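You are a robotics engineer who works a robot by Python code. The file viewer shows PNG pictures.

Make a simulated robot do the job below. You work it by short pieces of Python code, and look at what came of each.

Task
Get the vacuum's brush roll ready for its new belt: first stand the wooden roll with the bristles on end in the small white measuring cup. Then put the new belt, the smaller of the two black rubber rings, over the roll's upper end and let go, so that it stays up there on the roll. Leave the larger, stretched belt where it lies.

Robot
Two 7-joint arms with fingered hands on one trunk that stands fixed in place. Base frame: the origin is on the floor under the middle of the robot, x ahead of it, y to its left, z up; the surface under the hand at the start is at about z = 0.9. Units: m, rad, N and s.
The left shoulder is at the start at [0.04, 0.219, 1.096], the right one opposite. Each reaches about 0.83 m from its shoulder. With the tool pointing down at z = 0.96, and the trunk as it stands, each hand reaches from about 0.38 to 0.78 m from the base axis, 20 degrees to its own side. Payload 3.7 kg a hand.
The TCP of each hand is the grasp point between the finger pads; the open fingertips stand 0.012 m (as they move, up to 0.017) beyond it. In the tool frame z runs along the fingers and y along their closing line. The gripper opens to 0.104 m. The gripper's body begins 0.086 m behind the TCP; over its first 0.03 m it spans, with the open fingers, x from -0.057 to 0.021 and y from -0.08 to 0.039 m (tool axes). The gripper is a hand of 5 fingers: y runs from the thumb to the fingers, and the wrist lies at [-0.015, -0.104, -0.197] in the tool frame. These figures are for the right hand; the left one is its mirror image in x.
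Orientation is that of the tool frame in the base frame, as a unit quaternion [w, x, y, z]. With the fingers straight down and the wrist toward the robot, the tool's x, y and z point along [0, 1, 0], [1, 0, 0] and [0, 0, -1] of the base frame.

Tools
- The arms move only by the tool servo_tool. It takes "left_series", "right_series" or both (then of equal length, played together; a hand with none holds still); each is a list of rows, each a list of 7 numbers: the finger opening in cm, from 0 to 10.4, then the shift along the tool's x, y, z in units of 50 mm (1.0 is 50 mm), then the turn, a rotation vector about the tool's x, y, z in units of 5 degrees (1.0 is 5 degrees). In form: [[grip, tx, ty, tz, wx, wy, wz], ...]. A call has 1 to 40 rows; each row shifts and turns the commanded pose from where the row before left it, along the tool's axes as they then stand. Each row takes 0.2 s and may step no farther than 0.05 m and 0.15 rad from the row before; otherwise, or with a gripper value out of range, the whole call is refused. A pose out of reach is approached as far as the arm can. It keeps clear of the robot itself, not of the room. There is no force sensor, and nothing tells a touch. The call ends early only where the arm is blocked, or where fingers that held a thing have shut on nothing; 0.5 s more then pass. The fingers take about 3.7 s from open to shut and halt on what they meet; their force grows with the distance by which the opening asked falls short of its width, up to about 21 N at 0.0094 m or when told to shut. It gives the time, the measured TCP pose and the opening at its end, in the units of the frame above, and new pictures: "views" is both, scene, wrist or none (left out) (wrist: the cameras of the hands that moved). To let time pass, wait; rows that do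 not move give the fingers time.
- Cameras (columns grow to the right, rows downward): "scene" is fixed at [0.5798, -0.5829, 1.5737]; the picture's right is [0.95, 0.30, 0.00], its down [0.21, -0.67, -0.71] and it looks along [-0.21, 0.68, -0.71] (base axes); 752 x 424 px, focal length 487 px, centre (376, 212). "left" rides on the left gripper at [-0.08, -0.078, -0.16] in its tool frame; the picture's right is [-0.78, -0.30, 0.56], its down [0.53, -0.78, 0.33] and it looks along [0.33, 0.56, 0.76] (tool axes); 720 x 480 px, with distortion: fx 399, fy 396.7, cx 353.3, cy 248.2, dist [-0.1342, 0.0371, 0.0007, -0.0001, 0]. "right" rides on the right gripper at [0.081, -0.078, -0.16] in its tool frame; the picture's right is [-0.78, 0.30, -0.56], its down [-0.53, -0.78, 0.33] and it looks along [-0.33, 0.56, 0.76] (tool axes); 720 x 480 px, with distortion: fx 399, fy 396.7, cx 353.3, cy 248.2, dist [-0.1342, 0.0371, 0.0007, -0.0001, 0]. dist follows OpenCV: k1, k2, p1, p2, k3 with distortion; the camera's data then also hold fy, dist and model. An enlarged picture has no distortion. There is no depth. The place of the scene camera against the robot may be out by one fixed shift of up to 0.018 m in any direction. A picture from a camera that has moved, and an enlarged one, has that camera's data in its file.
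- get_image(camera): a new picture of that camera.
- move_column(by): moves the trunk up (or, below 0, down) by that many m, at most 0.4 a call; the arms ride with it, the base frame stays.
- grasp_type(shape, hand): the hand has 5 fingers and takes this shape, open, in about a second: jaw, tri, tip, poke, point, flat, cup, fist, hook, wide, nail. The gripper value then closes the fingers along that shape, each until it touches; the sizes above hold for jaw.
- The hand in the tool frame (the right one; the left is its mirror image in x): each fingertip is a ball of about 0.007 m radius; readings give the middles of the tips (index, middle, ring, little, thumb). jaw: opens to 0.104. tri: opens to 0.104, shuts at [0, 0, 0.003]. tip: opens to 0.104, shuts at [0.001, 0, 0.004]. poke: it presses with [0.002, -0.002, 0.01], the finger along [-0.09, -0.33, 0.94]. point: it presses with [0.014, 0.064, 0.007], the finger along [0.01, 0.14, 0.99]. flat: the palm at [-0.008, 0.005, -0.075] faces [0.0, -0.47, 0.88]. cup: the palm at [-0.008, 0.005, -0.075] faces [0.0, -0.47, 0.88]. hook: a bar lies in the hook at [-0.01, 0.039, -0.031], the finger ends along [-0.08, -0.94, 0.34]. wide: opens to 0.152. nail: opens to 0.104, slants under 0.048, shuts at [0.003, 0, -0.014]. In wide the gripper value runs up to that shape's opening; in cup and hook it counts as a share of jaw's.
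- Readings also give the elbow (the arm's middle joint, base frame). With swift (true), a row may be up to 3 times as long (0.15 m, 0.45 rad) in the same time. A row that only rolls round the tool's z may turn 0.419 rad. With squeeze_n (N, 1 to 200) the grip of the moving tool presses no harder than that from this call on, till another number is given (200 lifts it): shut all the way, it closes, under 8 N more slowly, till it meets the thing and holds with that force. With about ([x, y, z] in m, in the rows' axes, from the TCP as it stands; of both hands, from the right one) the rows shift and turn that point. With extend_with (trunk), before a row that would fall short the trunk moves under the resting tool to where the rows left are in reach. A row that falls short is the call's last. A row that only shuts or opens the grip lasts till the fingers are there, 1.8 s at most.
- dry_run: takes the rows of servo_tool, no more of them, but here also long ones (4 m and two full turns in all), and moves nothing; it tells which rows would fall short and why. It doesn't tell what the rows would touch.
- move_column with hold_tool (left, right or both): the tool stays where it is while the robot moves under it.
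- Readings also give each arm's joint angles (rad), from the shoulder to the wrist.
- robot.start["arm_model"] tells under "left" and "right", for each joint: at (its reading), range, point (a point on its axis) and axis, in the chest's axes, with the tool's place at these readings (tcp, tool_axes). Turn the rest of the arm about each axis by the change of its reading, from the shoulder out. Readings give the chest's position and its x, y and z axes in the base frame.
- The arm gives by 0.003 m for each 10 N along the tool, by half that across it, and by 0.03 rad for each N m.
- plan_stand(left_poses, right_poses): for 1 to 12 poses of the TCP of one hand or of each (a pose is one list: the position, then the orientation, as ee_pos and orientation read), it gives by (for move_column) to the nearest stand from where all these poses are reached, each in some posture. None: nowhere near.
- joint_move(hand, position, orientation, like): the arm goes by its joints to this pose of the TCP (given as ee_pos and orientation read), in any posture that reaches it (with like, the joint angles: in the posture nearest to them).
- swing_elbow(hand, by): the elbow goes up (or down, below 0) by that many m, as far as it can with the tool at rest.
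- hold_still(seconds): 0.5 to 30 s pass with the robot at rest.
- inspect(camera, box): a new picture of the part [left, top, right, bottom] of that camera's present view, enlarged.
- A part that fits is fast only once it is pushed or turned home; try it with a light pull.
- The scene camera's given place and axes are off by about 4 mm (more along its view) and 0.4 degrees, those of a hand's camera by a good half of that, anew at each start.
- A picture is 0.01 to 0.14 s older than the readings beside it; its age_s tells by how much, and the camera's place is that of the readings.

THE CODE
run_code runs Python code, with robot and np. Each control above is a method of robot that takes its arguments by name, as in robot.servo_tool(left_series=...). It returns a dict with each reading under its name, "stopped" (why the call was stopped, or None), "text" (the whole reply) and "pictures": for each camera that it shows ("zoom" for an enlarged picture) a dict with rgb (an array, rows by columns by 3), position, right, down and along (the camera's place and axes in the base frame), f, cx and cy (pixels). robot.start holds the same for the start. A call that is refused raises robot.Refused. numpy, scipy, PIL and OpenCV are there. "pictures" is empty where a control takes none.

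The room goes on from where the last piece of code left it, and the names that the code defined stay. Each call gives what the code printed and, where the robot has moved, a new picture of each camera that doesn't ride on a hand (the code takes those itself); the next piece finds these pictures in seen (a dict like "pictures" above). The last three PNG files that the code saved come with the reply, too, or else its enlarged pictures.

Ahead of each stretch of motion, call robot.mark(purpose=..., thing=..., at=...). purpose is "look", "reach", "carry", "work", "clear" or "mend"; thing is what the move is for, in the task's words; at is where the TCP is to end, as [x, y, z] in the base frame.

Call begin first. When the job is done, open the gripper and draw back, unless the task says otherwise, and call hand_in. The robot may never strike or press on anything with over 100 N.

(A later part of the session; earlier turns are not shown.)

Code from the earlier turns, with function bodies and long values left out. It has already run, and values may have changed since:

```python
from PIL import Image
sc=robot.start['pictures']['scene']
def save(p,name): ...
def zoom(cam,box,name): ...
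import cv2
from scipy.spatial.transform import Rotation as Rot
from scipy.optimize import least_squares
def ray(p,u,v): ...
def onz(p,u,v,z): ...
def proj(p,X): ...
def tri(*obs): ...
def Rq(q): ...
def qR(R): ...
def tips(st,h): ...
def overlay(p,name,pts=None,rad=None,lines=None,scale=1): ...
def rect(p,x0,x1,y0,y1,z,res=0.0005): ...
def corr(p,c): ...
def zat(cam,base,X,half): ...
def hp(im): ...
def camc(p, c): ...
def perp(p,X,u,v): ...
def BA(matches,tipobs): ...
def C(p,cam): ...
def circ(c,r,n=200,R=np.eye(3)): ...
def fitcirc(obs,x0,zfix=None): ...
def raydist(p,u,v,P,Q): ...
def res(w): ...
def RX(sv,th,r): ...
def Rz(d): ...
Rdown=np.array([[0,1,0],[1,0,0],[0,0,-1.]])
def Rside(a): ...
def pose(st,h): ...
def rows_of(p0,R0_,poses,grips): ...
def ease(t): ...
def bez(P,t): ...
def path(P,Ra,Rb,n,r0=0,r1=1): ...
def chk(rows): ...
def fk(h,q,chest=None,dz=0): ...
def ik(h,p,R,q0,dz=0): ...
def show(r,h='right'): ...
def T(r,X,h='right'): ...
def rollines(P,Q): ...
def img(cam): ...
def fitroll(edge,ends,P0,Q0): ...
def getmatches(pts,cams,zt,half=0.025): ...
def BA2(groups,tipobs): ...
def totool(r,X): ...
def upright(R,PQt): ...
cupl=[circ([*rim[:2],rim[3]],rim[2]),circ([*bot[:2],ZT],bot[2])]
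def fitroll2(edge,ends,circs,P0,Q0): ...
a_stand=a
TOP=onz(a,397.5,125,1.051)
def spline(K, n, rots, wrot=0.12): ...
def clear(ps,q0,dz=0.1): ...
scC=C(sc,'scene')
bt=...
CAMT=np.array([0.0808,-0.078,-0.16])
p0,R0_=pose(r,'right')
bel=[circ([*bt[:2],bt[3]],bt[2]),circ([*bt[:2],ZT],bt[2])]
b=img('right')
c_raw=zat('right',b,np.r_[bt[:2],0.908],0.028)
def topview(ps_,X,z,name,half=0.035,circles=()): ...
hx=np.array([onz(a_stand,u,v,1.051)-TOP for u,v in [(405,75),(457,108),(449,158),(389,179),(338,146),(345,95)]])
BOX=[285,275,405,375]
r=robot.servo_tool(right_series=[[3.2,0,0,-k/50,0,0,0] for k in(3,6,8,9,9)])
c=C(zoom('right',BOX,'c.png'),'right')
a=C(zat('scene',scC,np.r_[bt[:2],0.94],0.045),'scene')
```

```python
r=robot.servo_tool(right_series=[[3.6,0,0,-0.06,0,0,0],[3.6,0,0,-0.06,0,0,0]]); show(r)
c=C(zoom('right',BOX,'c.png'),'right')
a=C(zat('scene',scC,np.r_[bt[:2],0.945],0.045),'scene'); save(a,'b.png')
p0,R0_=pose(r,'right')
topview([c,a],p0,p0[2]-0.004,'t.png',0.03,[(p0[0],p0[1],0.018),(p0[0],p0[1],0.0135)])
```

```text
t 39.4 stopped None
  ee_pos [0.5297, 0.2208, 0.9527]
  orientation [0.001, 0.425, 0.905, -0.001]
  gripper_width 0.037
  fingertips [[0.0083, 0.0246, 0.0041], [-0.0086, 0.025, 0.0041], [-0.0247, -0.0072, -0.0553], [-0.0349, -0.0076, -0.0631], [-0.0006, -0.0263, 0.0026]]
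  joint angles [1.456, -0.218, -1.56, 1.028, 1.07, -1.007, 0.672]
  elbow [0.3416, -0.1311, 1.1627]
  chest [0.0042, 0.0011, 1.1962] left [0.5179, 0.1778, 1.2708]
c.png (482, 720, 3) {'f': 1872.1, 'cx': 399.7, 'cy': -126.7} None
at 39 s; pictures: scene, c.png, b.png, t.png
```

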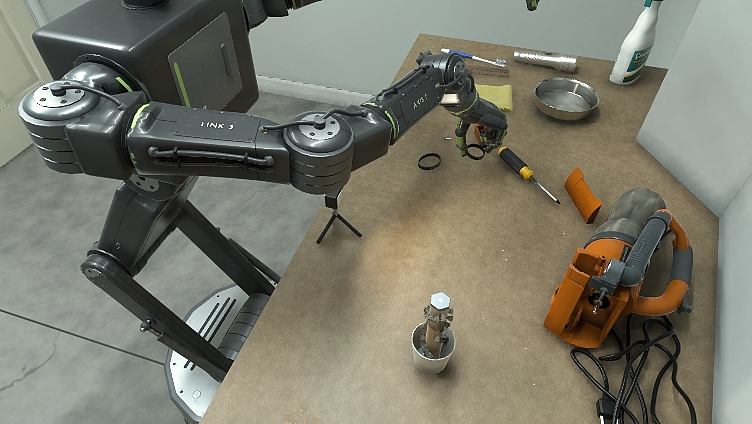

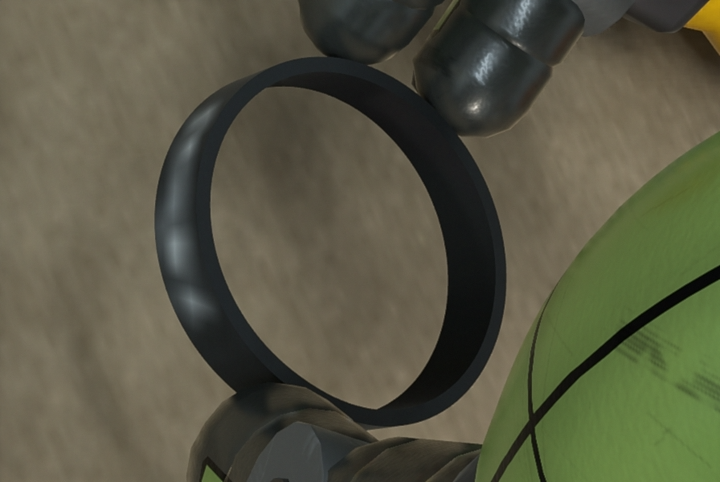

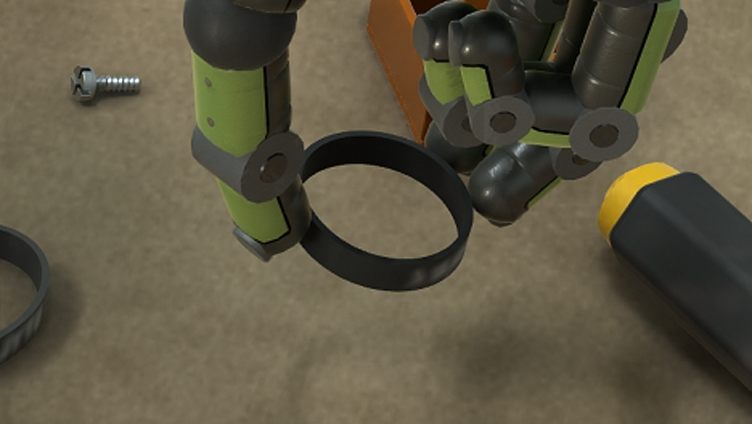

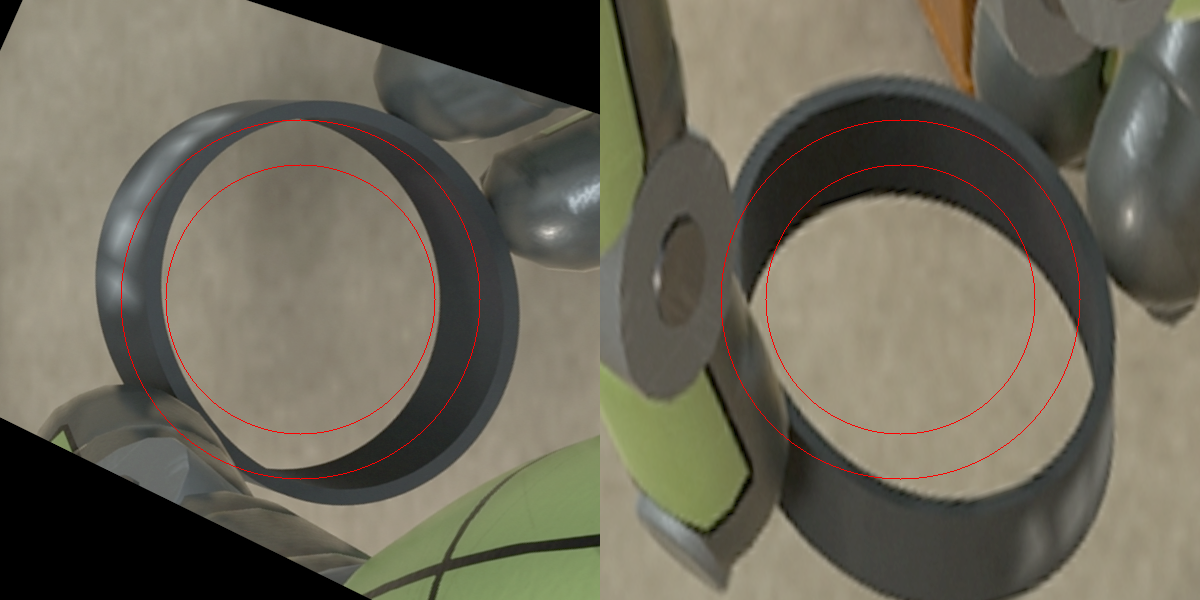

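```python
BH=0.0085; BT=0.0017
def ringcurve(w,kind,n=240):
    # w: centre (tool), tilt about x,y, outer semi axes a (x), b (y), twist
    t=np.linspace(0,2*np.pi,n); d=BT if kind[1]=='i' else 0; z=-BH/2 if kind[0]=='t' else BH/2
    R=Rot.from_rotvec([w[3],w[4],0]).as_matrix()@Rot.from_rotvec([0,0,w[7]]).as_matrix()
    return w[:3]+np.stack([(w[5]-d)*np.cos(t),(w[6]-d)*np.sin(t),z+0*t],1)@R.T
def sdist(uv,pt):
    A=uv[:-1];D=uv[1:]-A; t=np.clip(((pt-A)*D).sum(1)/(D*D).sum(1),0,1); E=pt-(A+t[:,None]*D); i=np.argmin((E*E).sum(1))
    return (D[i,0]*E[i,1]-D[i,1]*E[i,0])/np.linalg.norm(D[i])
def fitring(obs,p,R,w0):
    def res(w):
        r_=[]
        for pic,kind,pts in obs:
            sh=w[8:11] if pic['position'][2]>1.5 else 0
            uv=proj(pic,p+sh+ringcurve(w,kind)@R.T); sc_=((p-pic['position'])@pic['along'])/pic['f']
            r_+=[sdist(uv,np.array(q,float))*sc_ for q in pts]
        r_.append(((w[5]+w[6])/2-0.01978)*2); r_+=list(w[8:11]*0.12)
        return np.array(r_)
    s=least_squares(res,np.r_[w0[:8],0,0,0],x_scale=[.001]*3+[.05]*2+[.001]*2+[.1]+[.001]*3)
    print('ring',s.x[:3],'tilt',np.degrees(s.x[3:5]),'axes',s.x[5:7],'tw',np.degrees(s.x[7]),'shift',s.x[8:],'res',np.abs(s.fun).max()); return s.x
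obs=[(c,'to',[(324,57),(506,275),(385,426),(196,214),(460,135),(236,92),(470,385)]),(c,'ti',[(211,212),(250,343),(225,130)]),(c,'bo',[(155,228),(190,340),(180,130)]),(c,'bi',[(448,275),(290,87),(400,147),(420,378)]),
     (a,'to',[(358,130),(474,217),(430,152)]),(a,'bo',[(400,291),(340,274),(450,276)]),(a,'bi',[(356,164),(425,187)]),(a,'ti',[(405,259),(345,243)])]
wr=fitring(obs,p0,R0_,np.array([0,0.001,0.008,0,0,0.021,0.018,0]))
def ringl(w,p,R): return [p+ringcurve(w,k)@R.T for k in('to','ti','bo','bi')]
overlay(c,'c.png',lines=ringl(wr,p0,R0_)); overlay(a,'a.png',lines=ringl(wr,p0+wr[8:11],R0_))
def level(R,w):
    n=Rot.from_rotvec([w[3],w[4],0]).as_matrix()@[0,0,-1]; return upright(R,[n,np.zeros(3)])
Rt=level(Rz(40)@Rdown,wr)
TOP=onz(C(zoom('scene',[405,280,470,350],'b.png'),'scene'),395,124.5,1.0518); print(TOP)
ph=TOP+[0,0,0.022]-Rt@wr[:3]
ps=spline([p0,p0+[0,-0.02,0.045],[0.533,0.10,1.06],[0.542,-0.10,1.11],ph+[0,0.02,0.018],ph],30,[(1,R0_),(4,Rt)])
rows=rows_of(p0,R0_,ps,3.6); chk(rows); clear(ps[2::3],r['right_joint angles'])
print(robot.dry_run(right_series=rows+[[3.6,0,0,0.7,0,0,0]])['text'])
```

```text
ring [-0.0017  0.0018  0.0074] tilt [-0.6552  4.3465] axes [0.021  0.0186] tw 2.608822088531682 shift [-0.0007  0.0007 -0.0006] res 0.0008166133207165484
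b.png (424, 752, 3) {'f': 2951.6, 'cx': 3.5, 'cy': -411.9} None
[ 0.5474 -0.2331  1.0518]
30 rows; max step 0.02583634729039745 max turn 0.005722715908510293
[0.5297 0.2171 0.9667] roll 0.178 tripod 0.090 elbow [ 0.3441 -0.1308  1.1684] [ 1.48 -0.22 -1.54  1.02  1.09 -1.02  0.65] 0.0
[0.5297 0.1982 1.001 ] roll 0.175 tripod 0.115 elbow [ 0.3507 -0.1521  1.1862] [ 1.53 -0.15 -1.51  1.11  1.13 -1.08  0.65] 0.0
[0.531  0.1522 1.0358] roll 0.170 tripod 0.145 elbow [ 0.3574 -0.1982  1.2034] [ 1.59 -0.01 -1.47  1.28  1.17 -1.15  0.65] 0.0
[0.5335 0.0881 1.0646] roll 0.172 tripod 0.172 elbow [ 0.3555 -0.2568  1.2161] [ 1.62  0.18 -1.43  1.44  1.23 -1.2   0.61] 0.0
[0.5369 0.0158 1.0894] roll 0.182 tripod 0.161 elbow [ 0.342  -0.3164  1.2245] [ 1.65  0.37 -1.39  1.56  1.3  -1.24  0.52] 0.0
[ 0.5405 -0.0587  1.1066] roll 0.134 tripod 0.175 elbow [ 0.3188 -0.3704  1.2266] [ 1.66  0.55 -1.35  1.63  1.38 -1.26  0.39] 0.0
[ 0.5428 -0.1289  1.1093] roll 0.077 tripod 0.204 elbow [ 0.2904 -0.4148  1.2211] [ 1.65  0.72 -1.32  1.67  1.44 -1.27  0.25] 0.0
[ 0.5443 -0.1866  1.1041] roll 0.044 tripod 0.236 elbow [ 0.2639 -0.4454  1.2136] [ 1.62  0.85 -1.3   1.67  1.49 -1.25  0.11] 0.0
[ 0.5446 -0.2233  1.0922] roll 0.032 tripod 0.250 elbow [ 0.2456 -0.4626  1.2061] [ 1.59  0.93 -1.29  1.66  1.52 -1.23  0.02] 0.0
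[ 0.5446 -0.2325  1.081 ] roll 0.023 tripod 0.246 elbow [ 0.2399 -0.4674  1.2012] [ 1.57  0.95 -1.3   1.66  1.52 -1.21 -0.01] 0.0
every row is in reach
right fingertips at the last pose, as now bent (base frame): [[0.562, -0.214, 1.04], [0.572, -0.227, 1.041], [0.556, -0.256, 1.103], [0.562, -0.264, 1.109], [0.528, -0.253, 1.043]]
at 39 s; pictures: scene, c.png, a.png, b.png
```

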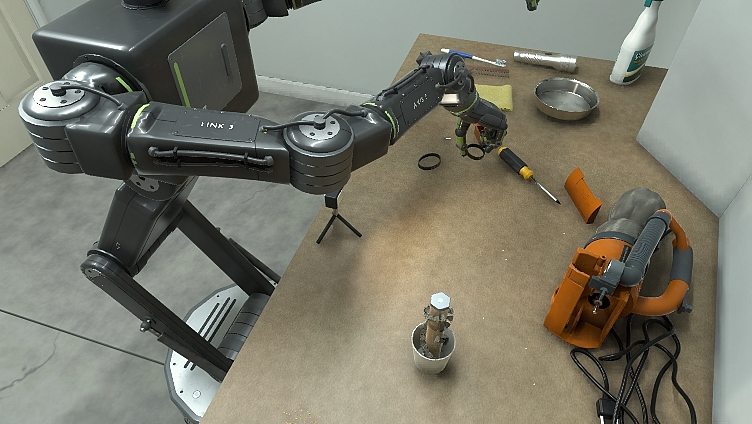

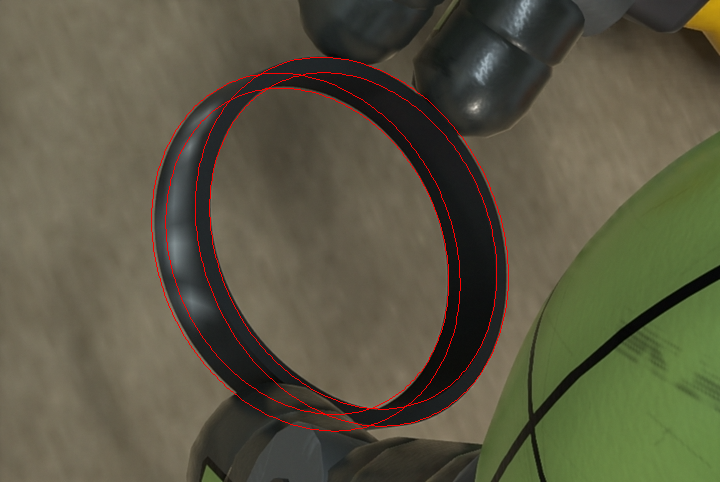

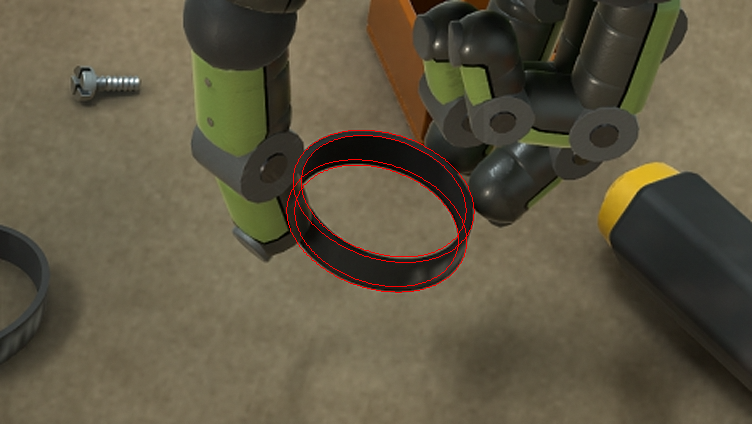

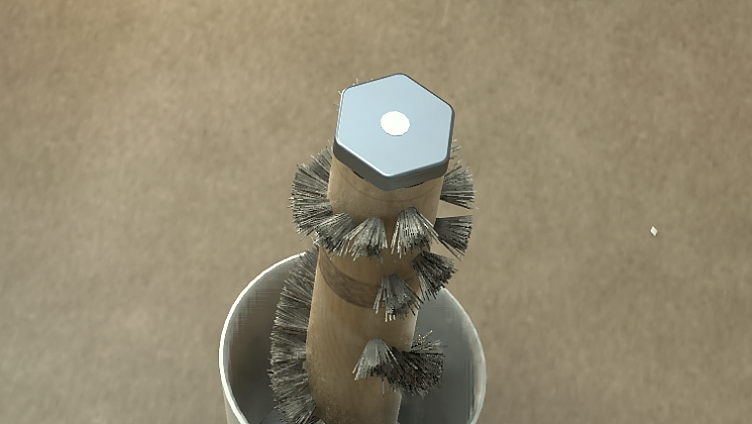

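```python
robot.mark(purpose='carry',thing="new belt, over the roll's upper end",at=[float(ph[0]),float(ph[1]),1.049])
r=robot.servo_tool(right_series=rows); show(r); print(ph)
p0,R0_=pose(r,'right')
b=img('right'); overlay(b,'b.png',lines=cupl+rollines(TOP,TOP-[0,0,0.149]))
BOX2=[255,270,405,390]
c=C(zoom('right',BOX2,'c.png'),'right')
a=C(zoom('scene',[405,260,475,330],'a.png'),'scene')
```

```text
t 46.4 stopped None
  ee_pos [0.5461, -0.2327, 1.0781]
  orientation [0.033, 0.422, 0.906, -0.017]
  gripper_width 0.0373
  fingertips [[0.0083, 0.0246, 0.0041], [-0.0086, 0.025, 0.0041], [-0.0247, -0.0072, -0.0553], [-0.0349, -0.0076, -0.0631], [-0.0006, -0.0263, 0.0026]]
  joint angles [1.567, 0.962, -1.295, 1.669, 1.525, -1.197, -0.01]
  elbow [0.2369, -0.4669, 1.2025]
  chest [0.0035, -0.001, 1.196] left [0.518, 0.1756, 1.2701]
[ 0.5446 -0.2325  1.081 ]
c.png (482, 720, 3) {'f': 1548.8, 'cx': 453.1, 'cy': -85.2} None
a.png (424, 752, 3) {'f': 2951.6, 'cx': -11.7, 'cy': -290.7} None
at 46 s; pictures: scene, b.png, c.png, a.png
```

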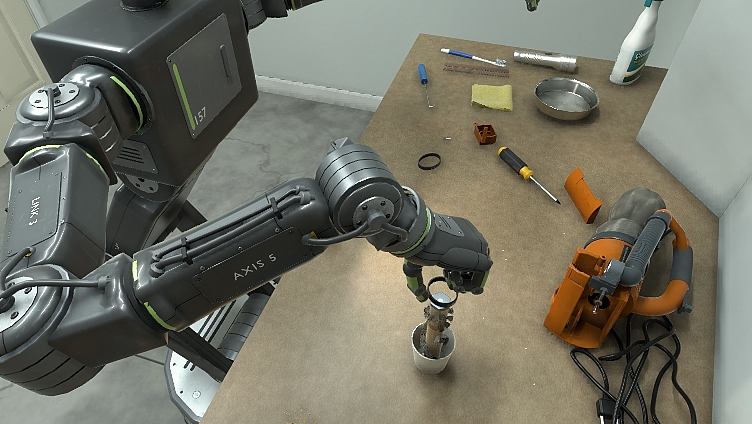

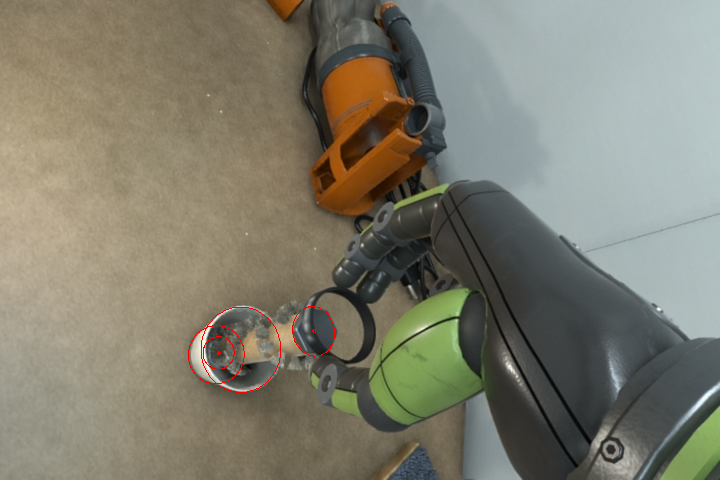

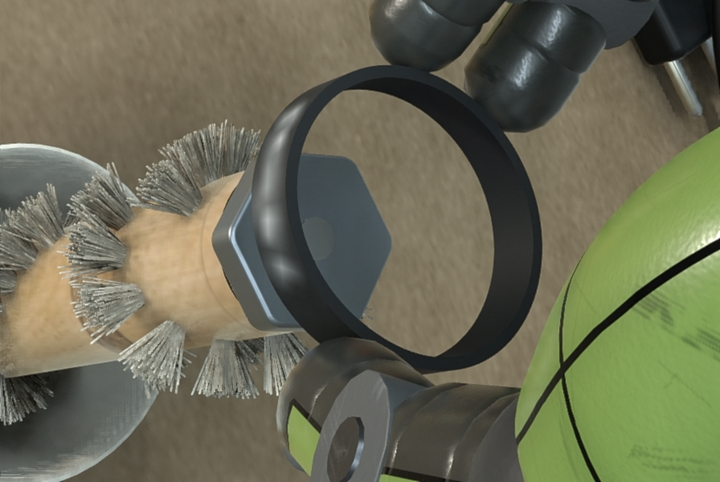

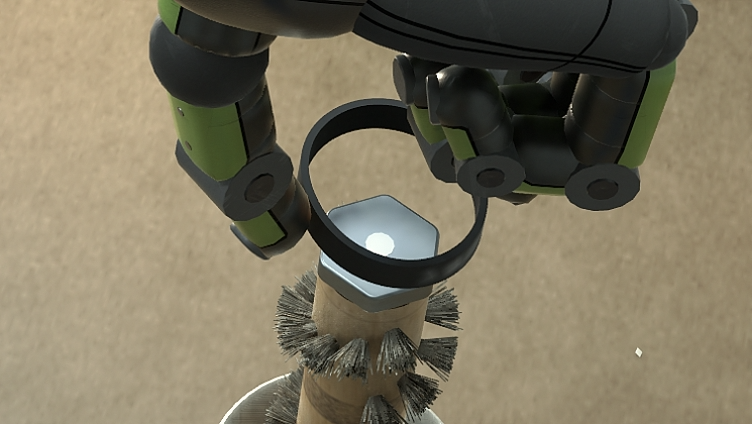

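```python
TOP=onz(a,379.5,244.5,1.0518); print(TOP,tri((a,379.5,244.5),(c,314,239)))
def snap(c,X,u,v):
    o,d=ray(c,u,v); e=(X-o)-d*((X-o)@d); print('snap',e); return corr(c,np.r_[e,0,0,0])
cc=snap(c,TOP,314,239)
def fitring2(obs,p,R,w0):
    def res(w):
        r_=[]
        for pic,kind,pts in obs:
            uv=proj(pic,p+ringcurve(w,kind)@R.T); sc_=((p-pic['position'])@pic['along'])/pic['f']
            r_+=[sdist(uv,np.array(q,float))*sc_ for q in pts]
        r_.append(((w[5]+w[6])/2-0.01978)*1)
        return np.array(r_)
    s=least_squares(res,w0[:8],x_scale=[.001]*3+[.05]*2+[.001]*2+[.1]); w=s.x
    print('ring',w[:3],'tilt',np.degrees(w[3:5]),'axes',w[5:7],'tw',np.degrees(w[7]),'res',np.round(s.fun*1000,1))
    print('world',p+R@w[:3],'normal',R@Rot.from_rotvec([w[3],w[4],0]).as_matrix()@[0,0,-1]); return w
obs=[(cc,'to',[(388,65),(541,245),(440,372),(284,195),(500,127),(320,91),(510,338)]),(cc,'ti',[(297,195),(330,301),(310,125)]),(cc,'bo',[(252,205),(281,300),(272,126)]),(cc,'bi',[(494,245),(360,89),(452,139),(470,331)]),
     (a,'to',[(378,98),(299,172),(325,117),(488,205)]),(a,'bo',[(405,288),(345,268),(460,270)]),(a,'bi',[(375,128),(330,141)]),(a,'ti',[(408,260),(345,236),(308,172),(460,241)])]
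w2=fitring2(obs,p0,R0_,wr)
off=p0+R0_@w2[:3]-TOP; print('offset',off)
overlay(cc,'c.png',lines=ringl(w2,p0,R0_)+rollines(TOP,TOP-[0,0,0.149])); overlay(a,'a.png',lines=ringl(w2,p0,R0_))
topview([cc,a],TOP,TOP[2]+off[2]+BH/2,'t.png',0.03,[(TOP[0],TOP[1],0.018),(TOP[0],TOP[1],0.0135)])
```

```text
[ 0.5473 -0.2328  1.0518] (array([ 0.5477, -0.2337,  1.0537]), array([0.0005, 0.0005]))
snap [-0.0015  0.0008 -0.0011]
ring [-0.001   0.0012  0.0067] tilt [-0.8956  4.1625] axes [0.0209 0.0188] tw 4.735030229828058 res [ 0.   0.2 -0.  -0.1  0.2 -0.3  0.2  0.1 -0.5 -0.3  0.4  0.4  0.3 -0.  -0.1 -0.  -0.4  0.2 -0.2  0.3 -0.   0.2  0.5  0.1 -0.  -0.3 -0.4 -0.  -0.1 -0.2  0.1]
world [ 0.548  -0.2331  1.0715] normal [-0.0107 -0.007   0.9999]
offset [ 0.0007 -0.0003  0.0197]
at 46 s; pictures: c.png, a.png, t.png
```

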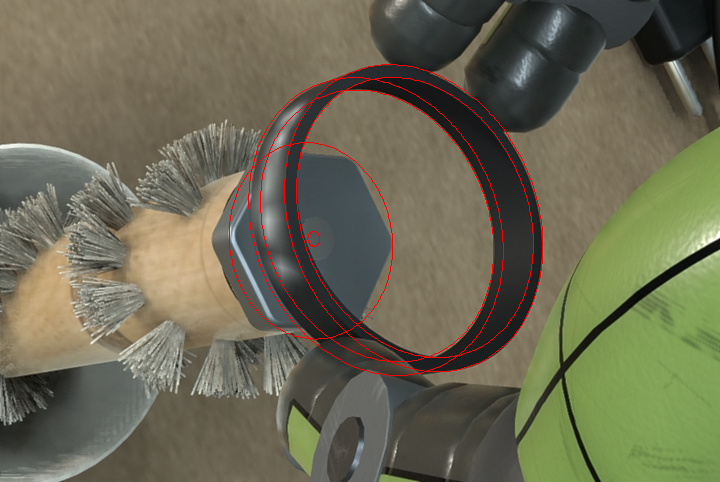

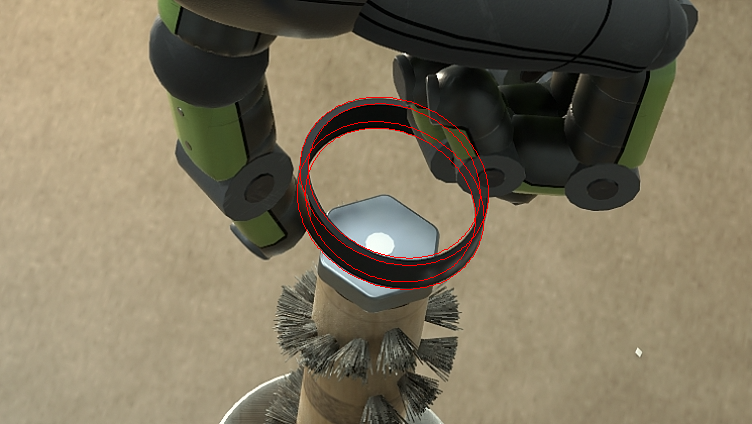

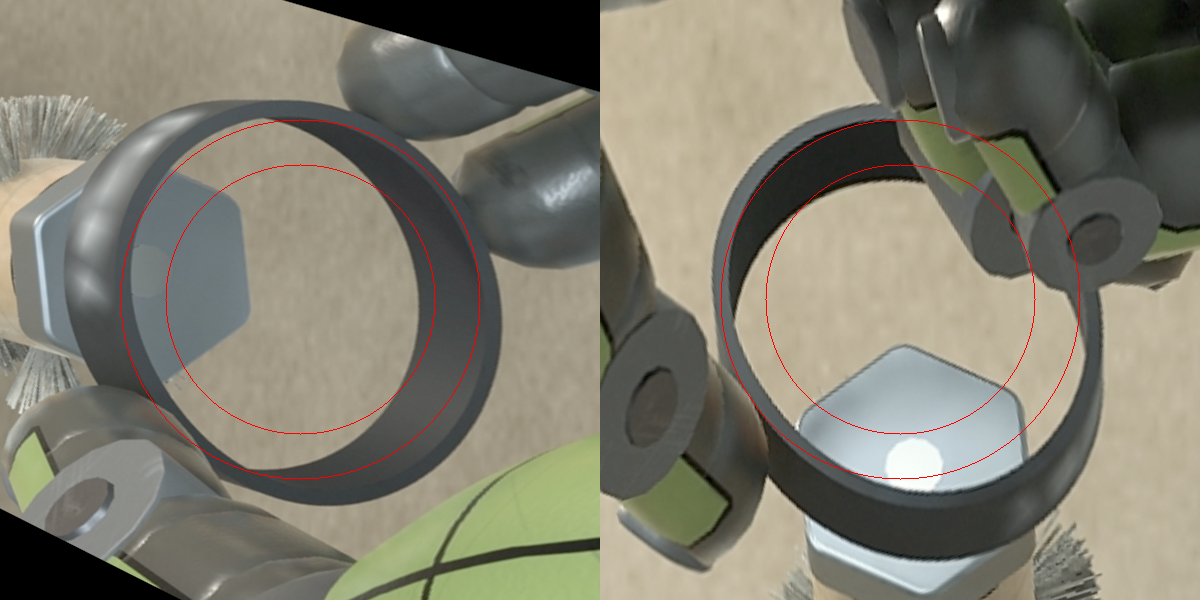

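```python
pe=p0+[-0.001,0.0002,-0.028]
rows=rows_of(p0,R0_,path([p0,np.r_[pe[:2],p0[2]-0.012],pe],R0_,R0_,8),3.6)
robot.mark(purpose='carry',thing="new belt, over the roll's upper end",at=[*map(float,pe)])
r=robot.servo_tool(right_series=rows); show(r); print(pe)
p0,R0_=pose(r,'right')
c=C(zoom('right',BOX2,'c.png'),'right')
a=C(zoom('scene',[405,270,475,340],'a.png'),'scene'); print(proj(a,TOP))
topview([c,a],TOP,TOP[2]-0.004,'t.png',0.03,[(TOP[0],TOP[1],0.018),(TOP[0],TOP[1],0.0135)])
```

```text
t 48.4 stopped None
  ee_pos [0.5447, -0.2344, 1.0508]
  orientation [0.032, 0.421, 0.906, -0.017]
  gripper_width 0.0373
  fingertips [[0.0083, 0.0246, 0.0041], [-0.0086, 0.025, 0.0041], [-0.0247, -0.0072, -0.0553], [-0.0349, -0.0076, -0.0631], [-0.0006, -0.0263, 0.0026]]
  joint angles [1.51, 0.977, -1.307, 1.695, 1.489, -1.143, -0.005]
  elbow [0.2338, -0.4699, 1.1883]
  chest [0.0035, -0.0011, 1.196] left [0.5181, 0.1755, 1.2701]
[ 0.5451 -0.2325  1.0501]
c.png (482, 720, 3) {'f': 1548.8, 'cx': 453.1, 'cy': -85.2} None
a.png (424, 752, 3) {'f': 2951.6, 'cx': -11.7, 'cy': -351.3} None
[[379.6759 183.9032]]
at 48 s; pictures: scene, c.png, a.png, t.png
```

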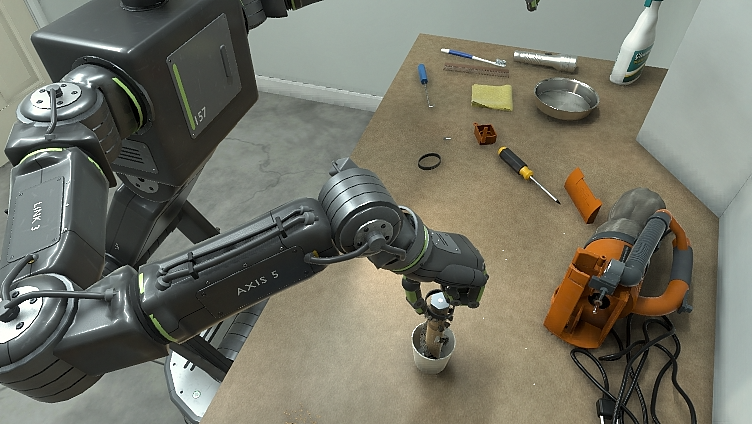

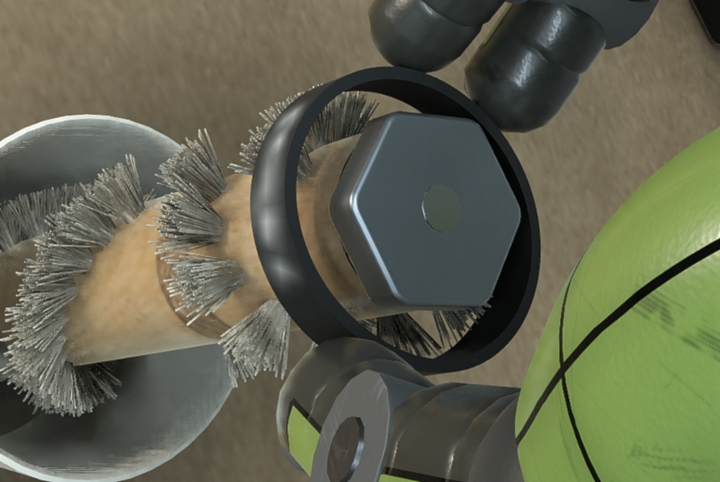

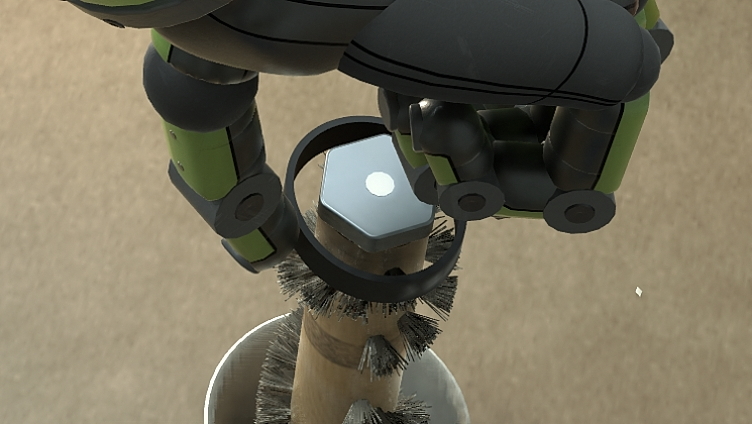

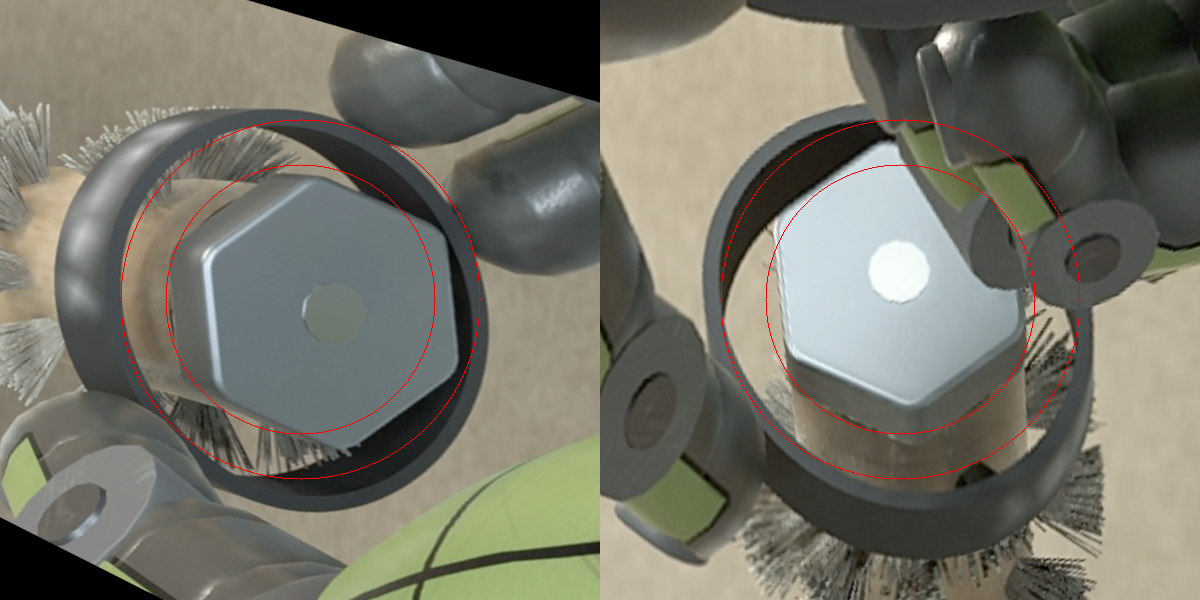

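```python
robot.mark(purpose='clear',thing='new belt',at=[*map(float,p0+[0,0,-0.001])])
r=robot.servo_tool(right_series=[[4.0,0,0,0.02,0,0,0],[4.4,0,0,0,0,0,0],[6.2,0,0,0,0,0,0]]); show(r)
c=C(zoom('right',BOX2,'c.png'),'right')
a=C(zoom('scene',[405,270,475,340],'a.png'),'scene'); print(proj(a,TOP))
```

```text
t 49.5 stopped None
  ee_pos [0.5446, -0.2344, 1.0504]
  orientation [0.032, 0.421, 0.906, -0.017]
  gripper_width 0.0618
  fingertips [[0.0093, 0.0377, 0.0039], [-0.0081, 0.0384, 0.0038], [-0.0247, -0.0072, -0.0553], [-0.0349, -0.0076, -0.0631], [-0.0003, -0.0388, 0.0029]]
  joint angles [1.51, 0.977, -1.307, 1.695, 1.489, -1.141, -0.005]
  elbow [0.2338, -0.4699, 1.1883]
  chest [0.0035, -0.0011, 1.196] left [0.5181, 0.1756, 1.2701]
c.png (482, 720, 3) {'f': 1548.8, 'cx': 453.1, 'cy': -85.2} None
a.png (424, 752, 3) {'f': 2951.6, 'cx': -11.7, 'cy': -351.3} None
[[379.6759 183.9032]]
at 50 s; pictures: scene, c.png, a.png
```

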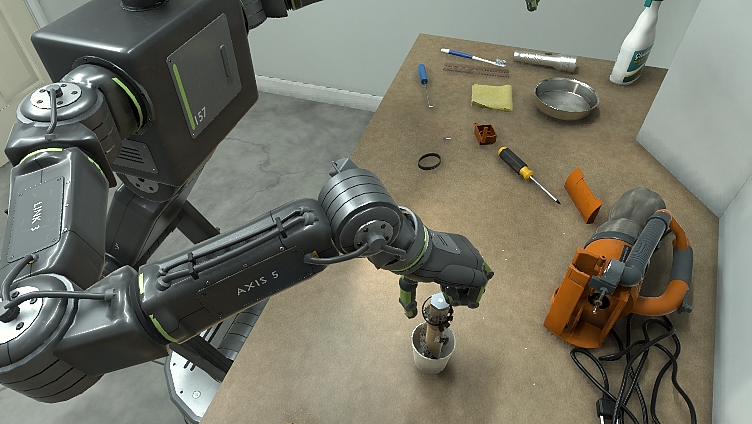

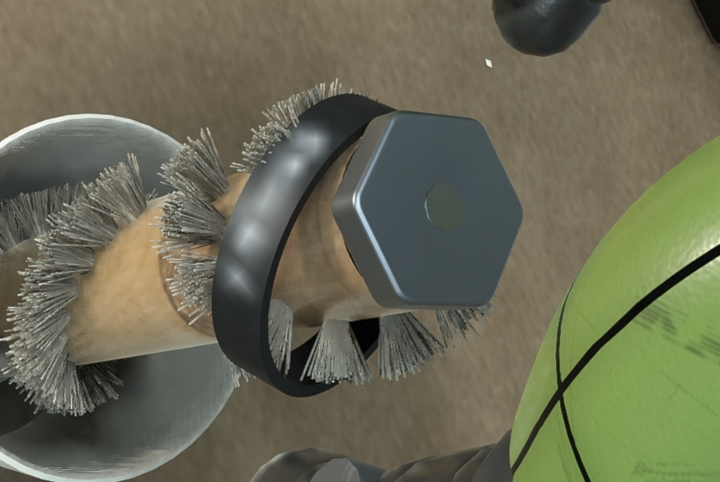

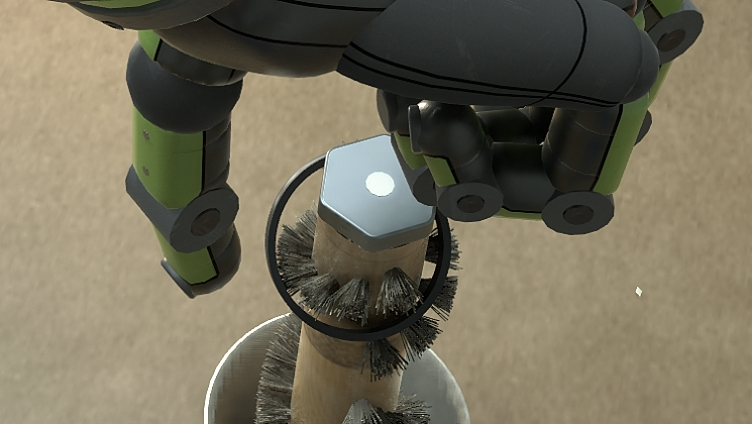

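```python
p0,R0_=pose(r,'right'); pe=p0+[-0.045,-0.035,0.115]
rows=rows_of(p0,R0_,path([p0,p0+[0,0,0.06],p0+[0,0,0.09],pe],R0_,R0_,10),np.linspace(6.6,10.2,10))
dr=robot.dry_run(right_series=rows)['text']; print(dr); assert dr.startswith('every')
robot.mark(purpose='clear',thing='new belt',at=[*map(float,pe)])
r=robot.servo_tool(right_series=rows); show(r)
a1=zoom('scene',[400,280,475,380],'a.png')
b=img('right'); c1=zat('right',b,TOP-[0,0,0.03],0.04); save(c1,'c.png')
r=robot.hold_still(seconds=4)
a2=zoom('scene',[400,280,475,380],'a.png'); c2=zat('right',b,TOP-[0,0,0.03],0.04)
Image.fromarray(np.hstack([a1['rgb'][:,200:550],a2['rgb'][:,200:550]]).astype(np.uint8)).save('a.png')
Image.fromarray(np.hstack([c1['rgb'],c2['rgb']]).astype(np.uint8)).save('c.png')
s2=robot.get_image(camera='scene')['pictures']['scene']
Image.fromarray(np.clip(np.abs(s2['rgb'].astype(int)-sc['rgb'].astype(int))*3,0,255).astype(np.uint8)).save('diff.png')
```

```text
every row is in reach
right fingertips at the last pose, as now bent (base frame): [[0.524, -0.237, 1.161], [0.534, -0.25, 1.162], [0.508, -0.288, 1.224], [0.514, -0.297, 1.231], [0.47, -0.294, 1.163]]
t 52.0 stopped None
  ee_pos [0.5004, -0.2685, 1.1674]
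  orientation [0.032, 0.421, 0.906, -0.017]
  gripper_width 0.0978
  fingertips [[0.0095, 0.0583, 0.0027], [-0.0079, 0.0578, 0.004], [-0.0247, -0.0072, -0.0553], [-0.0349, -0.0076, -0.0631], [0.0002, -0.0579, 0.002]]
  joint angles [1.73, 1.059, -1.21, 1.71, 1.669, -1.407, -0.031]
  elbow [0.2078, -0.4871, 1.2302]
  chest [0.0038, -0.0005, 1.1946] left [0.5183, 0.1755, 1.27]
a.png (424, 752, 3) {'f': 2066.1, 'cx': 115.2, 'cy': -288.3} None
a.png (424, 752, 3) {'f': 2066.1, 'cx': 115.2, 'cy': -288.3} None
at 56 s; pictures: scene, a.png, c.png, diff.png
```

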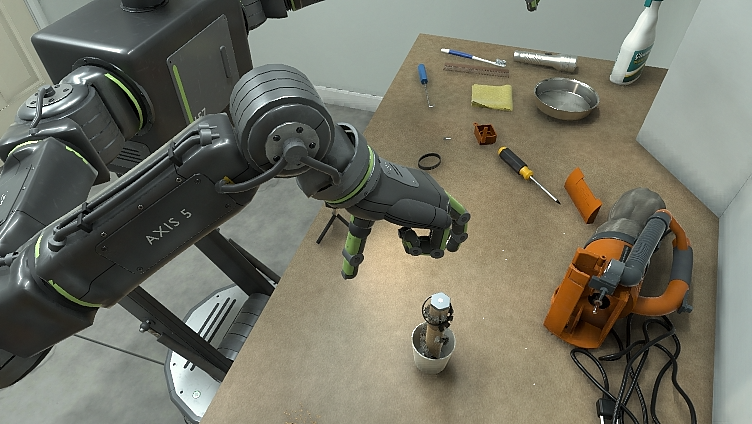

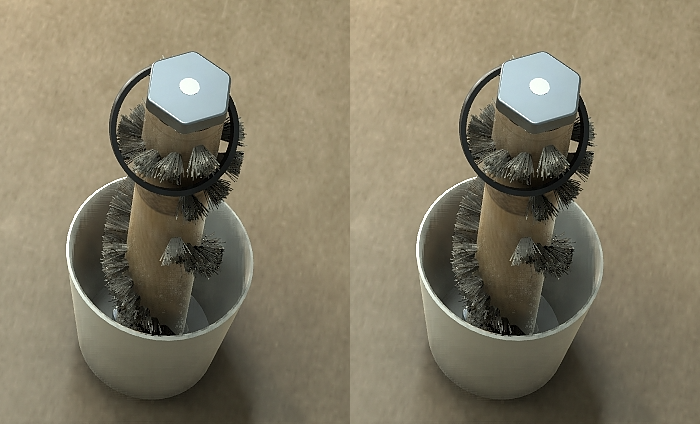

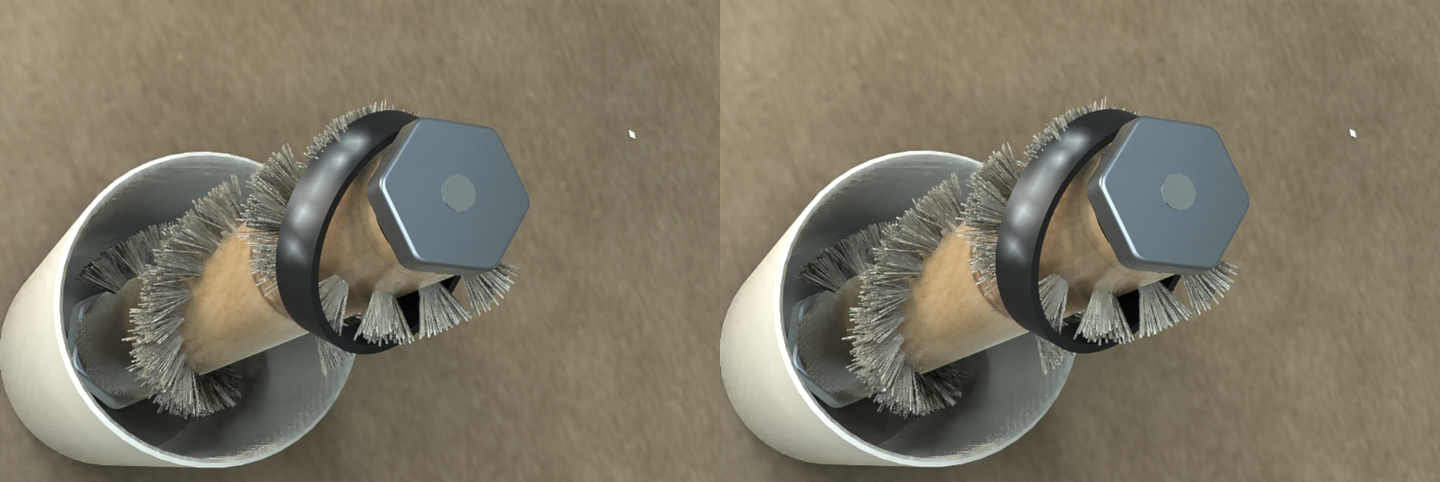

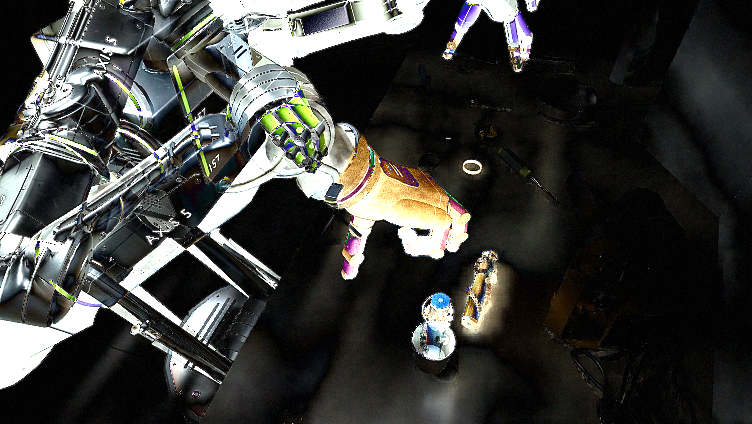

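Request:
hand_in()

```text
Handed in.
```

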